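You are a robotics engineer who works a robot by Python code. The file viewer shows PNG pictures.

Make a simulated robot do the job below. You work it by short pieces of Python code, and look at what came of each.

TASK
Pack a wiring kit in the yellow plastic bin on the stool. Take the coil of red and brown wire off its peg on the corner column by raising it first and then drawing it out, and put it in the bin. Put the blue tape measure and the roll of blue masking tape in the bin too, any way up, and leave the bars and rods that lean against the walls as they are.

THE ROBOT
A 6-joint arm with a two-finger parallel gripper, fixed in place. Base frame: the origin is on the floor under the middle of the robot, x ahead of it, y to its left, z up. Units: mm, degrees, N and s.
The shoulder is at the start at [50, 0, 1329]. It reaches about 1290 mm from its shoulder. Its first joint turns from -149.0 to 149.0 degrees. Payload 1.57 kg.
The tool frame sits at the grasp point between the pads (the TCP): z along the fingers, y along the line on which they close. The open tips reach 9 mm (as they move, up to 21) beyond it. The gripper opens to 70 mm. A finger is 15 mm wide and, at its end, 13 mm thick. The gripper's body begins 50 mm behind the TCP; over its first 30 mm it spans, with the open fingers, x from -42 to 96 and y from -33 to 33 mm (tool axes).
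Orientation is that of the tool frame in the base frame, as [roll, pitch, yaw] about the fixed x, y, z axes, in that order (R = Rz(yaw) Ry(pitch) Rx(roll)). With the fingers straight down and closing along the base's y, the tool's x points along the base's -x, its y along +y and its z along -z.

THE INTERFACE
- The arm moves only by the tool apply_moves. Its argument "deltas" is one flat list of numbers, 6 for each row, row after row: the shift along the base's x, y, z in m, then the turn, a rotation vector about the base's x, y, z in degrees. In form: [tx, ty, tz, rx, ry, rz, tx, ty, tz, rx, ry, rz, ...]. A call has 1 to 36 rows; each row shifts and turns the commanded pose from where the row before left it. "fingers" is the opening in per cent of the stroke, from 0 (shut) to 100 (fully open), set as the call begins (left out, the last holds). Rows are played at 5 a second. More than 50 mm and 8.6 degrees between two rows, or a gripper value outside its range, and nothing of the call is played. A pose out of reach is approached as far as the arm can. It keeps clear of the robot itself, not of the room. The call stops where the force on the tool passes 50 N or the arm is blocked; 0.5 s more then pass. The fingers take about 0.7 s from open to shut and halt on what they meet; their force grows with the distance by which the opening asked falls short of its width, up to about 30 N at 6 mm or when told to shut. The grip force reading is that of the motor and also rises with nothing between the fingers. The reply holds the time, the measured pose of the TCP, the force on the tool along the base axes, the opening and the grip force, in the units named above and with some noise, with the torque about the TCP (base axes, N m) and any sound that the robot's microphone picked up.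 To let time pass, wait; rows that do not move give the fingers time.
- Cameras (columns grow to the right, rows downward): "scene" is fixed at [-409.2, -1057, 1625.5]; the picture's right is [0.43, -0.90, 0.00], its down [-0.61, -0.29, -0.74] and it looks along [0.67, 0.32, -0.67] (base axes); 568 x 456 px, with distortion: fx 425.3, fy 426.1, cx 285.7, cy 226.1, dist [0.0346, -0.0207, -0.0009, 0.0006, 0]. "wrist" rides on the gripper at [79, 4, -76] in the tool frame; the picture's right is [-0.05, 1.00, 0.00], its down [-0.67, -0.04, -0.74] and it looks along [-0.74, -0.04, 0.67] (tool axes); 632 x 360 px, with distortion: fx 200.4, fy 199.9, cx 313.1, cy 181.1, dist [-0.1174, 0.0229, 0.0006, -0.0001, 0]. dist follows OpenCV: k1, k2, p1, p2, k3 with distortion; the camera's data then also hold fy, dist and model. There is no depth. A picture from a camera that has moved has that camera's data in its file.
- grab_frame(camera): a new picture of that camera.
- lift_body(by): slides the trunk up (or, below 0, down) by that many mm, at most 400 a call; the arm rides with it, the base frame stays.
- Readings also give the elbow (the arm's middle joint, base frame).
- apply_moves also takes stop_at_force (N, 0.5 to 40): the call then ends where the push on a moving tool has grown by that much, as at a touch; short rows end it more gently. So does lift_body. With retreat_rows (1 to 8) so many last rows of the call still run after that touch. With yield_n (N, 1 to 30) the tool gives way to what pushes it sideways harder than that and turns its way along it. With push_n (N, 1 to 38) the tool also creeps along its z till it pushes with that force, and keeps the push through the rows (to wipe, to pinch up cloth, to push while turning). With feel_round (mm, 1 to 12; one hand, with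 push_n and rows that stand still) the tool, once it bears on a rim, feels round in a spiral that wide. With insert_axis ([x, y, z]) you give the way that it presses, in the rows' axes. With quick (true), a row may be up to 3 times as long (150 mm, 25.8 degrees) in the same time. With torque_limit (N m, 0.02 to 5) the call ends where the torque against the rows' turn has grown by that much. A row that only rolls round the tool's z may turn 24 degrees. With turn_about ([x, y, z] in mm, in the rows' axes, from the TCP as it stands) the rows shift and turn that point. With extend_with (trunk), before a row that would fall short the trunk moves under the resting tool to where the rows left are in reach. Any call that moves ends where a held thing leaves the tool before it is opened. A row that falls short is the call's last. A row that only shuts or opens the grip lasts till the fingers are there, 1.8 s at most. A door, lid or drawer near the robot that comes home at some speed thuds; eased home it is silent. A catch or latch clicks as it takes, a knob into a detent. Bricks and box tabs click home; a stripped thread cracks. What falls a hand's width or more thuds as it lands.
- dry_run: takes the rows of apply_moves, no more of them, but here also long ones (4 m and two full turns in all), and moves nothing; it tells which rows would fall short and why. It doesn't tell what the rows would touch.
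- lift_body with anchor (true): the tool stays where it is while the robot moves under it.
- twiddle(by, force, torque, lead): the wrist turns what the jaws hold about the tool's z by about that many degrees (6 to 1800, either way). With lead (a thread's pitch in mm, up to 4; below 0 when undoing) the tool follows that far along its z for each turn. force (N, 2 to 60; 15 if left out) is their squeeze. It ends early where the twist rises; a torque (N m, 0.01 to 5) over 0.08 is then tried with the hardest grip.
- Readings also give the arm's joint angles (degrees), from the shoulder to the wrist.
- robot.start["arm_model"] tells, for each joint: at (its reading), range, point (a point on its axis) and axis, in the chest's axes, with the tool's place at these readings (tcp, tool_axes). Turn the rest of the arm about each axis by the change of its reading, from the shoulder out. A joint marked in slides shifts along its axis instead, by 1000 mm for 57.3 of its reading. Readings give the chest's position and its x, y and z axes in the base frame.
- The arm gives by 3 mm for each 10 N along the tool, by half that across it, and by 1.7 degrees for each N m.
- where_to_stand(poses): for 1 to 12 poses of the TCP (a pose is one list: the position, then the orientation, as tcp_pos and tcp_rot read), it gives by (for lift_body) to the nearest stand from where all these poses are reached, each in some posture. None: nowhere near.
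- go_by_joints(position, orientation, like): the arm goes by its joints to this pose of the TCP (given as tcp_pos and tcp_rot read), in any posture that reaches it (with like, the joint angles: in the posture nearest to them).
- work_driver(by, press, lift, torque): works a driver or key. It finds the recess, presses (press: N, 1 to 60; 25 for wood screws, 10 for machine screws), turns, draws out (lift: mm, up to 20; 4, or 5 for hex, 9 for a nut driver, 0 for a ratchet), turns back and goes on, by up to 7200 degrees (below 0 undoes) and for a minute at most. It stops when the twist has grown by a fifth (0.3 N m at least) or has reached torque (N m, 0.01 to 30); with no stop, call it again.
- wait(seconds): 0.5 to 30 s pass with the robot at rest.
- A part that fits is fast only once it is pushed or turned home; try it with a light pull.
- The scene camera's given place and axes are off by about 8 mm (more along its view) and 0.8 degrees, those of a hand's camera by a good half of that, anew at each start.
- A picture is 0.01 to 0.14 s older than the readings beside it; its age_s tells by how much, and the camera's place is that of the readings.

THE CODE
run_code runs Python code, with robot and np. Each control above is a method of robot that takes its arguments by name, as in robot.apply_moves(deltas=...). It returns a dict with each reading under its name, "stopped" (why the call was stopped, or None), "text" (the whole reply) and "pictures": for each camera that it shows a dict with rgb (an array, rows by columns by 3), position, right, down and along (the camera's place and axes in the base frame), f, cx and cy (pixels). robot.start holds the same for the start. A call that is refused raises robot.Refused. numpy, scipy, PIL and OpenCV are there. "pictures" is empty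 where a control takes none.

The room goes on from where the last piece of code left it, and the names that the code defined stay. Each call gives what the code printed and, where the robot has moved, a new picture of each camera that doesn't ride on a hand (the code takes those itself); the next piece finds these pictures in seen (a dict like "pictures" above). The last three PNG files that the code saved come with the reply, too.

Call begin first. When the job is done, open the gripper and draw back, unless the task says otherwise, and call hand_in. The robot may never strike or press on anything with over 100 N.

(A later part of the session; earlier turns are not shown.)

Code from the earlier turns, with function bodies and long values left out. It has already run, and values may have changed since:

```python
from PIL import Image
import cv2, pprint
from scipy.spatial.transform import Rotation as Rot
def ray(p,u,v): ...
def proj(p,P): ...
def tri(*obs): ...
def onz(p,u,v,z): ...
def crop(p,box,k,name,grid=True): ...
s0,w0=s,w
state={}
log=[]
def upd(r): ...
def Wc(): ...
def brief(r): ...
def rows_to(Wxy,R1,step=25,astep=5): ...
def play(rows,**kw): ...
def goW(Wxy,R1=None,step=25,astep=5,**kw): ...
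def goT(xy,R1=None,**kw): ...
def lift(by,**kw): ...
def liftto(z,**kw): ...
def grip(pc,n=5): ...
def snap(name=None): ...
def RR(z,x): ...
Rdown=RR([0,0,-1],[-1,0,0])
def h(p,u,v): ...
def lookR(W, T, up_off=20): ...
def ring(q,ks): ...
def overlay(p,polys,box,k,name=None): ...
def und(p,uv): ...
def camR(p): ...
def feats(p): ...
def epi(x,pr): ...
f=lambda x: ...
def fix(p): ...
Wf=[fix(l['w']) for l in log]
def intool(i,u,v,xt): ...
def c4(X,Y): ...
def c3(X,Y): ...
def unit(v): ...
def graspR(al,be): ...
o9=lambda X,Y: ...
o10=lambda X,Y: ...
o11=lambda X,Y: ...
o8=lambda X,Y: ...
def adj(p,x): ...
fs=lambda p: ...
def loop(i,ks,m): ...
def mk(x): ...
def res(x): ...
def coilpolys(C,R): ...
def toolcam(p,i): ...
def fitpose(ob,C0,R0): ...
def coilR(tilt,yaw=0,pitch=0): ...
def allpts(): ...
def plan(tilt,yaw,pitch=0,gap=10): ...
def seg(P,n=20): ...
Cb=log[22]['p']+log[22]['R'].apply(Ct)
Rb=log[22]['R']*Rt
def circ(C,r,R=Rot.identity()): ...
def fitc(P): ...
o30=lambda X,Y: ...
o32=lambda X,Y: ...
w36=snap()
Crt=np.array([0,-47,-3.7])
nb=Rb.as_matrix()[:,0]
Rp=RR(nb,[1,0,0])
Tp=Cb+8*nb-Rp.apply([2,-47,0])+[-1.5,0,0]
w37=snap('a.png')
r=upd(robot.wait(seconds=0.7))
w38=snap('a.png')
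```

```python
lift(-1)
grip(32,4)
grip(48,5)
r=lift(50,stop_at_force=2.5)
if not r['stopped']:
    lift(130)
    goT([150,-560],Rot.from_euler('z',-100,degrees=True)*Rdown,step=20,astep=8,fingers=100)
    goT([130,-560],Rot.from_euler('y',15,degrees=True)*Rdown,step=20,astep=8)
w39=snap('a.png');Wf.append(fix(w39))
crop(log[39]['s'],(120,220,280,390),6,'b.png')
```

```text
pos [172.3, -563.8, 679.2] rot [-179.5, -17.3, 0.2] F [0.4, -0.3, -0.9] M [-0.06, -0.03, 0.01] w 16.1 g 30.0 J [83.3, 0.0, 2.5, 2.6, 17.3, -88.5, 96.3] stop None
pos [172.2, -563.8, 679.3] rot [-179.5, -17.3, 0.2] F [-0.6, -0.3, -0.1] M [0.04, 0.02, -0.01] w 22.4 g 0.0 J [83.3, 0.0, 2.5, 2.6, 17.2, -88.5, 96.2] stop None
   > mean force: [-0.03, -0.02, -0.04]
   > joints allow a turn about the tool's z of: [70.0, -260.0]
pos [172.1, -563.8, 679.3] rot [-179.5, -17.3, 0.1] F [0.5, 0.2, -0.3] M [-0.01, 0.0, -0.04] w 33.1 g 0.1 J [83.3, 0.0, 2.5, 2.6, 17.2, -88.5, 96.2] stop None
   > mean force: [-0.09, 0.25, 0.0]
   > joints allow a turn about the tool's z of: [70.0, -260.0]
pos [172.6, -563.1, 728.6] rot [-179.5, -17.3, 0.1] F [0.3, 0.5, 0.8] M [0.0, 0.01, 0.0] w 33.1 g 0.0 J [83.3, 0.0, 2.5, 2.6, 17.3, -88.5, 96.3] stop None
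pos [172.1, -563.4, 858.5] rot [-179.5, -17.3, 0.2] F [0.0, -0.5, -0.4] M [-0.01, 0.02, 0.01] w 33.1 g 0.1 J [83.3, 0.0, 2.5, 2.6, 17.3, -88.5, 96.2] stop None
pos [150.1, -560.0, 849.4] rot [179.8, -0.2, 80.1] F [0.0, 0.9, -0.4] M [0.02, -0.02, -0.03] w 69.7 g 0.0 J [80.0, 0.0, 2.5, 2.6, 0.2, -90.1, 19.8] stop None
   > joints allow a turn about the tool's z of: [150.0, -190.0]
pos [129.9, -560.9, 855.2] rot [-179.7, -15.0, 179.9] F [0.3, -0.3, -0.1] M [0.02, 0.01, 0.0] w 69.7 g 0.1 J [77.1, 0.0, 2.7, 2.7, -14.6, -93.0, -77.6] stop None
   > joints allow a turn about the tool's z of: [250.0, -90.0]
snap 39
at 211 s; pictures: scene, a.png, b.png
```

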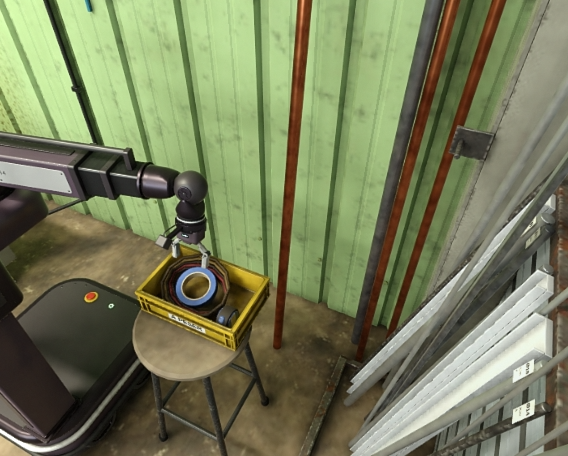

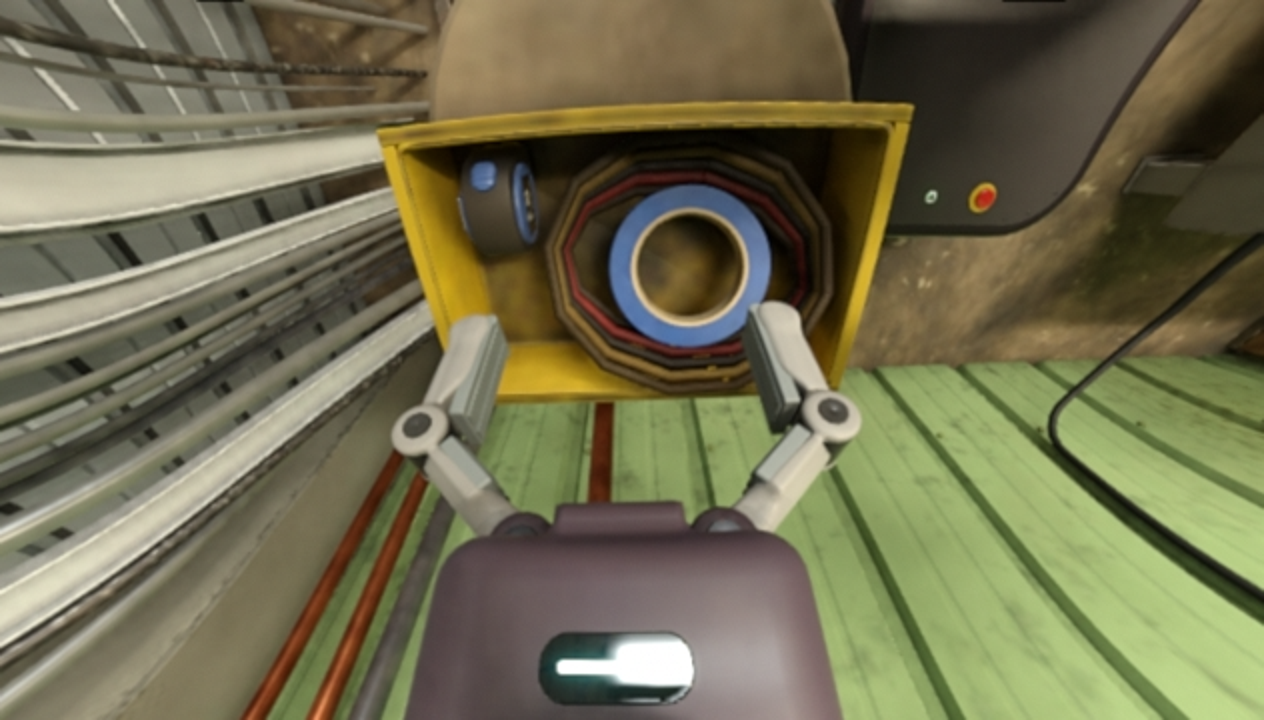

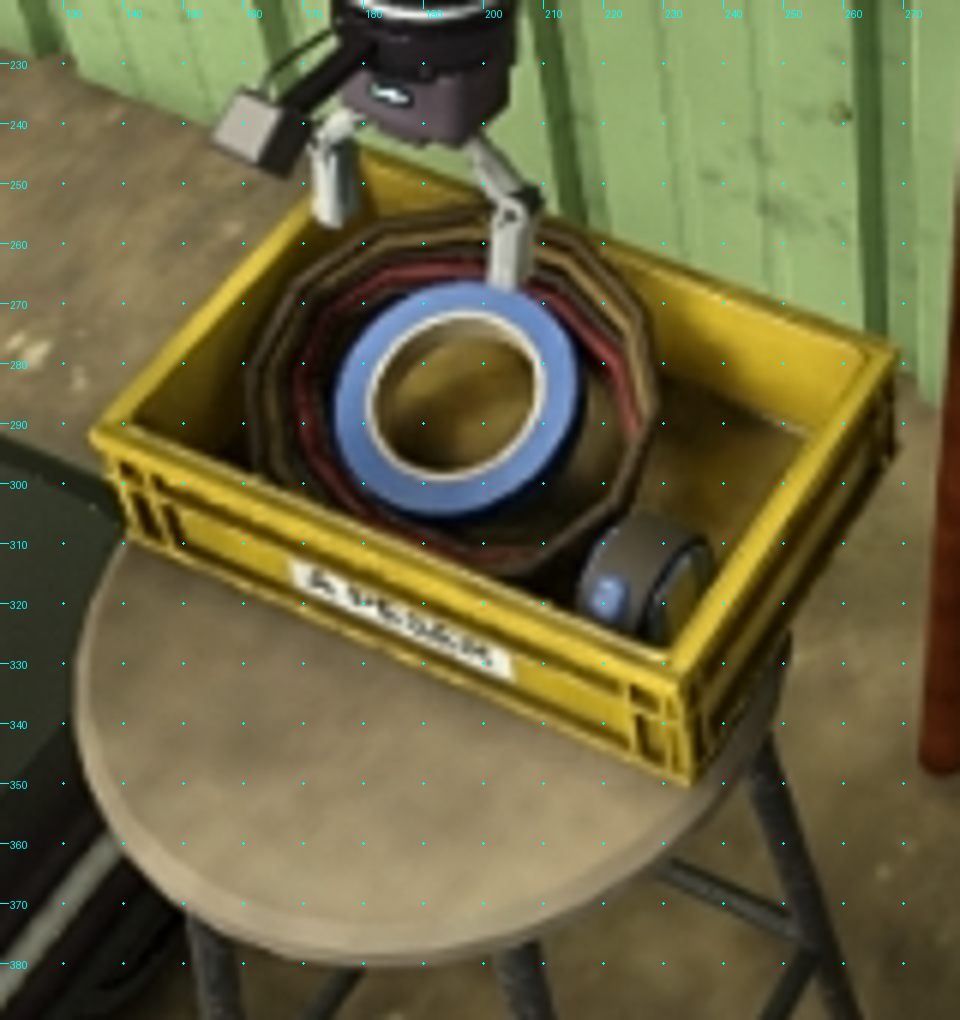

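```python
lift(285)
goT([168,-722],Rdown)
r=upd(robot.wait(seconds=3));brief(r)
snap()
a=log[-1]['s']['rgb'].astype(float);b=s0['rgb'].astype(float)
d=np.abs(cv2.GaussianBlur(a,(3,3),0)-cv2.GaussianBlur(b,(3,3),0)).max(2)
Image.fromarray(np.clip(d*4,0,255).astype(np.uint8)).resize((1136,912)).save('a.png')
crop(log[-1]['s'],(120,220,280,390),6,'b.png',grid=False)
```

```text
pos [130.1, -560.0, 1140.9] rot [-179.6, -14.9, 179.9] F [0.2, 0.5, -0.1] M [-0.01, -0.01, -0.01] w 69.7 g 0.0 J [77.1, 0.0, 2.6, 2.7, -14.6, -93.1, -77.4] stop None
pos [168.4, -721.2, 1135.0] rot [179.6, -0.2, 180.0] F [1.1, 0.5, -0.2] M [0.03, 0.0, 0.0] w 69.7 g 0.1 J [80.7, 0.0, 7.2, 7.3, -0.2, -90.4, -80.5] stop None
   > joints allow a turn about the tool's z of: [250.0, -90.0]
pos [168.4, -720.9, 1135.0] rot [179.6, -0.3, 179.9] F [0.6, -0.1, 0.7] M [0.0, -0.01, 0.0] w 69.7 g 0.0 J [80.7, 0.0, 7.2, 7.3, -0.2, -90.4, -80.5] stop None
   > mean force: [0.06, -0.07, 0.12]
snap 40
at 220 s; pictures: scene, a.png, b.png
```

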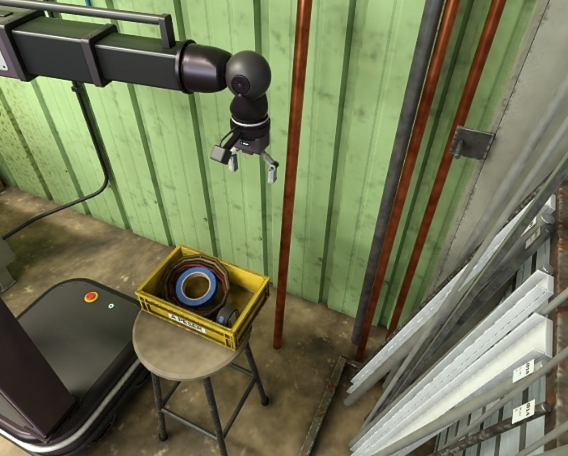

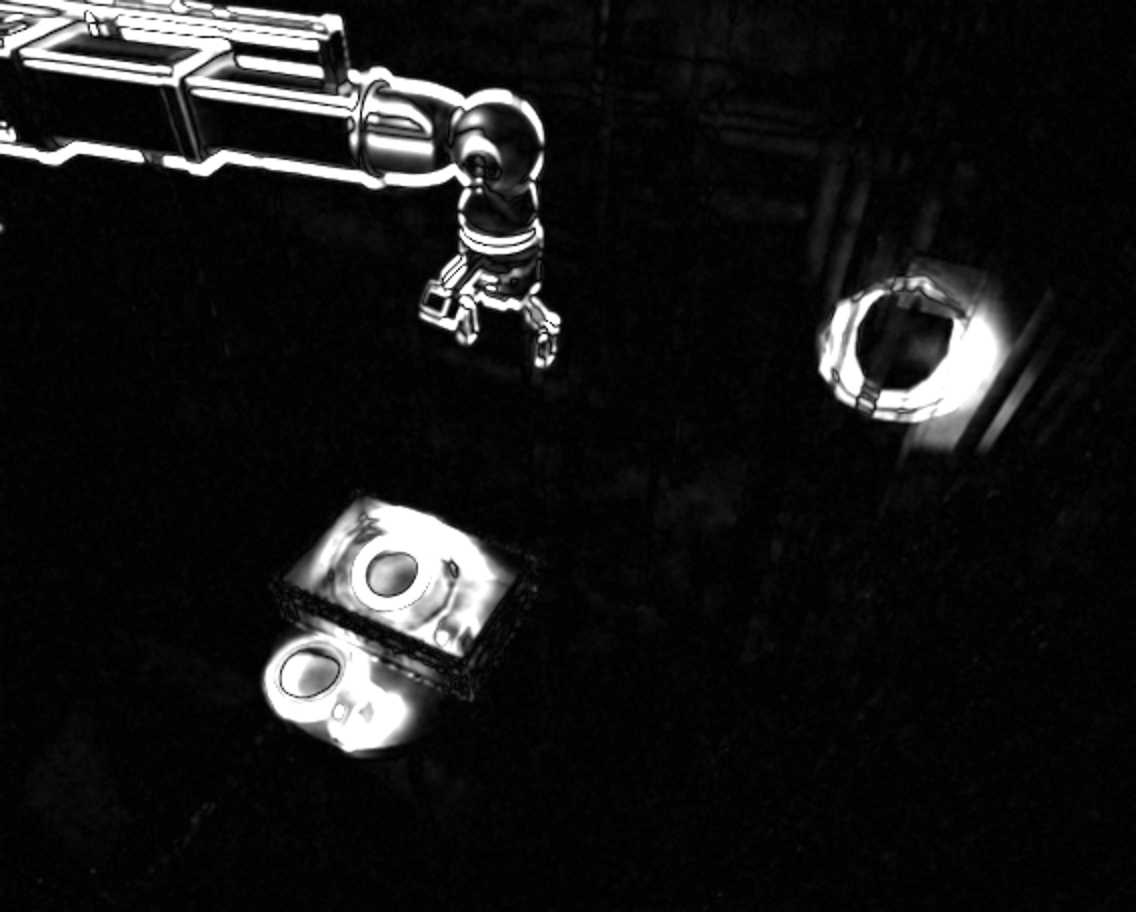

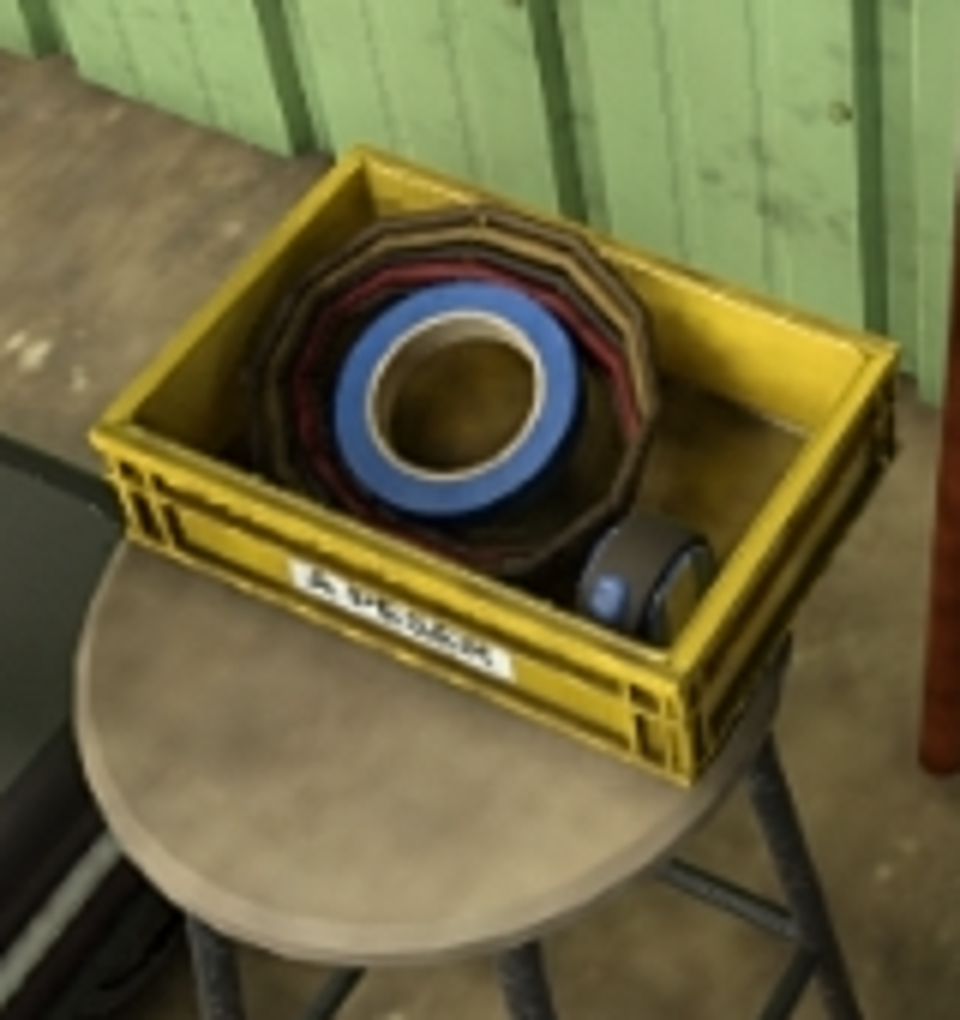

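Request:
hand_in()

```text
Handed in.
```

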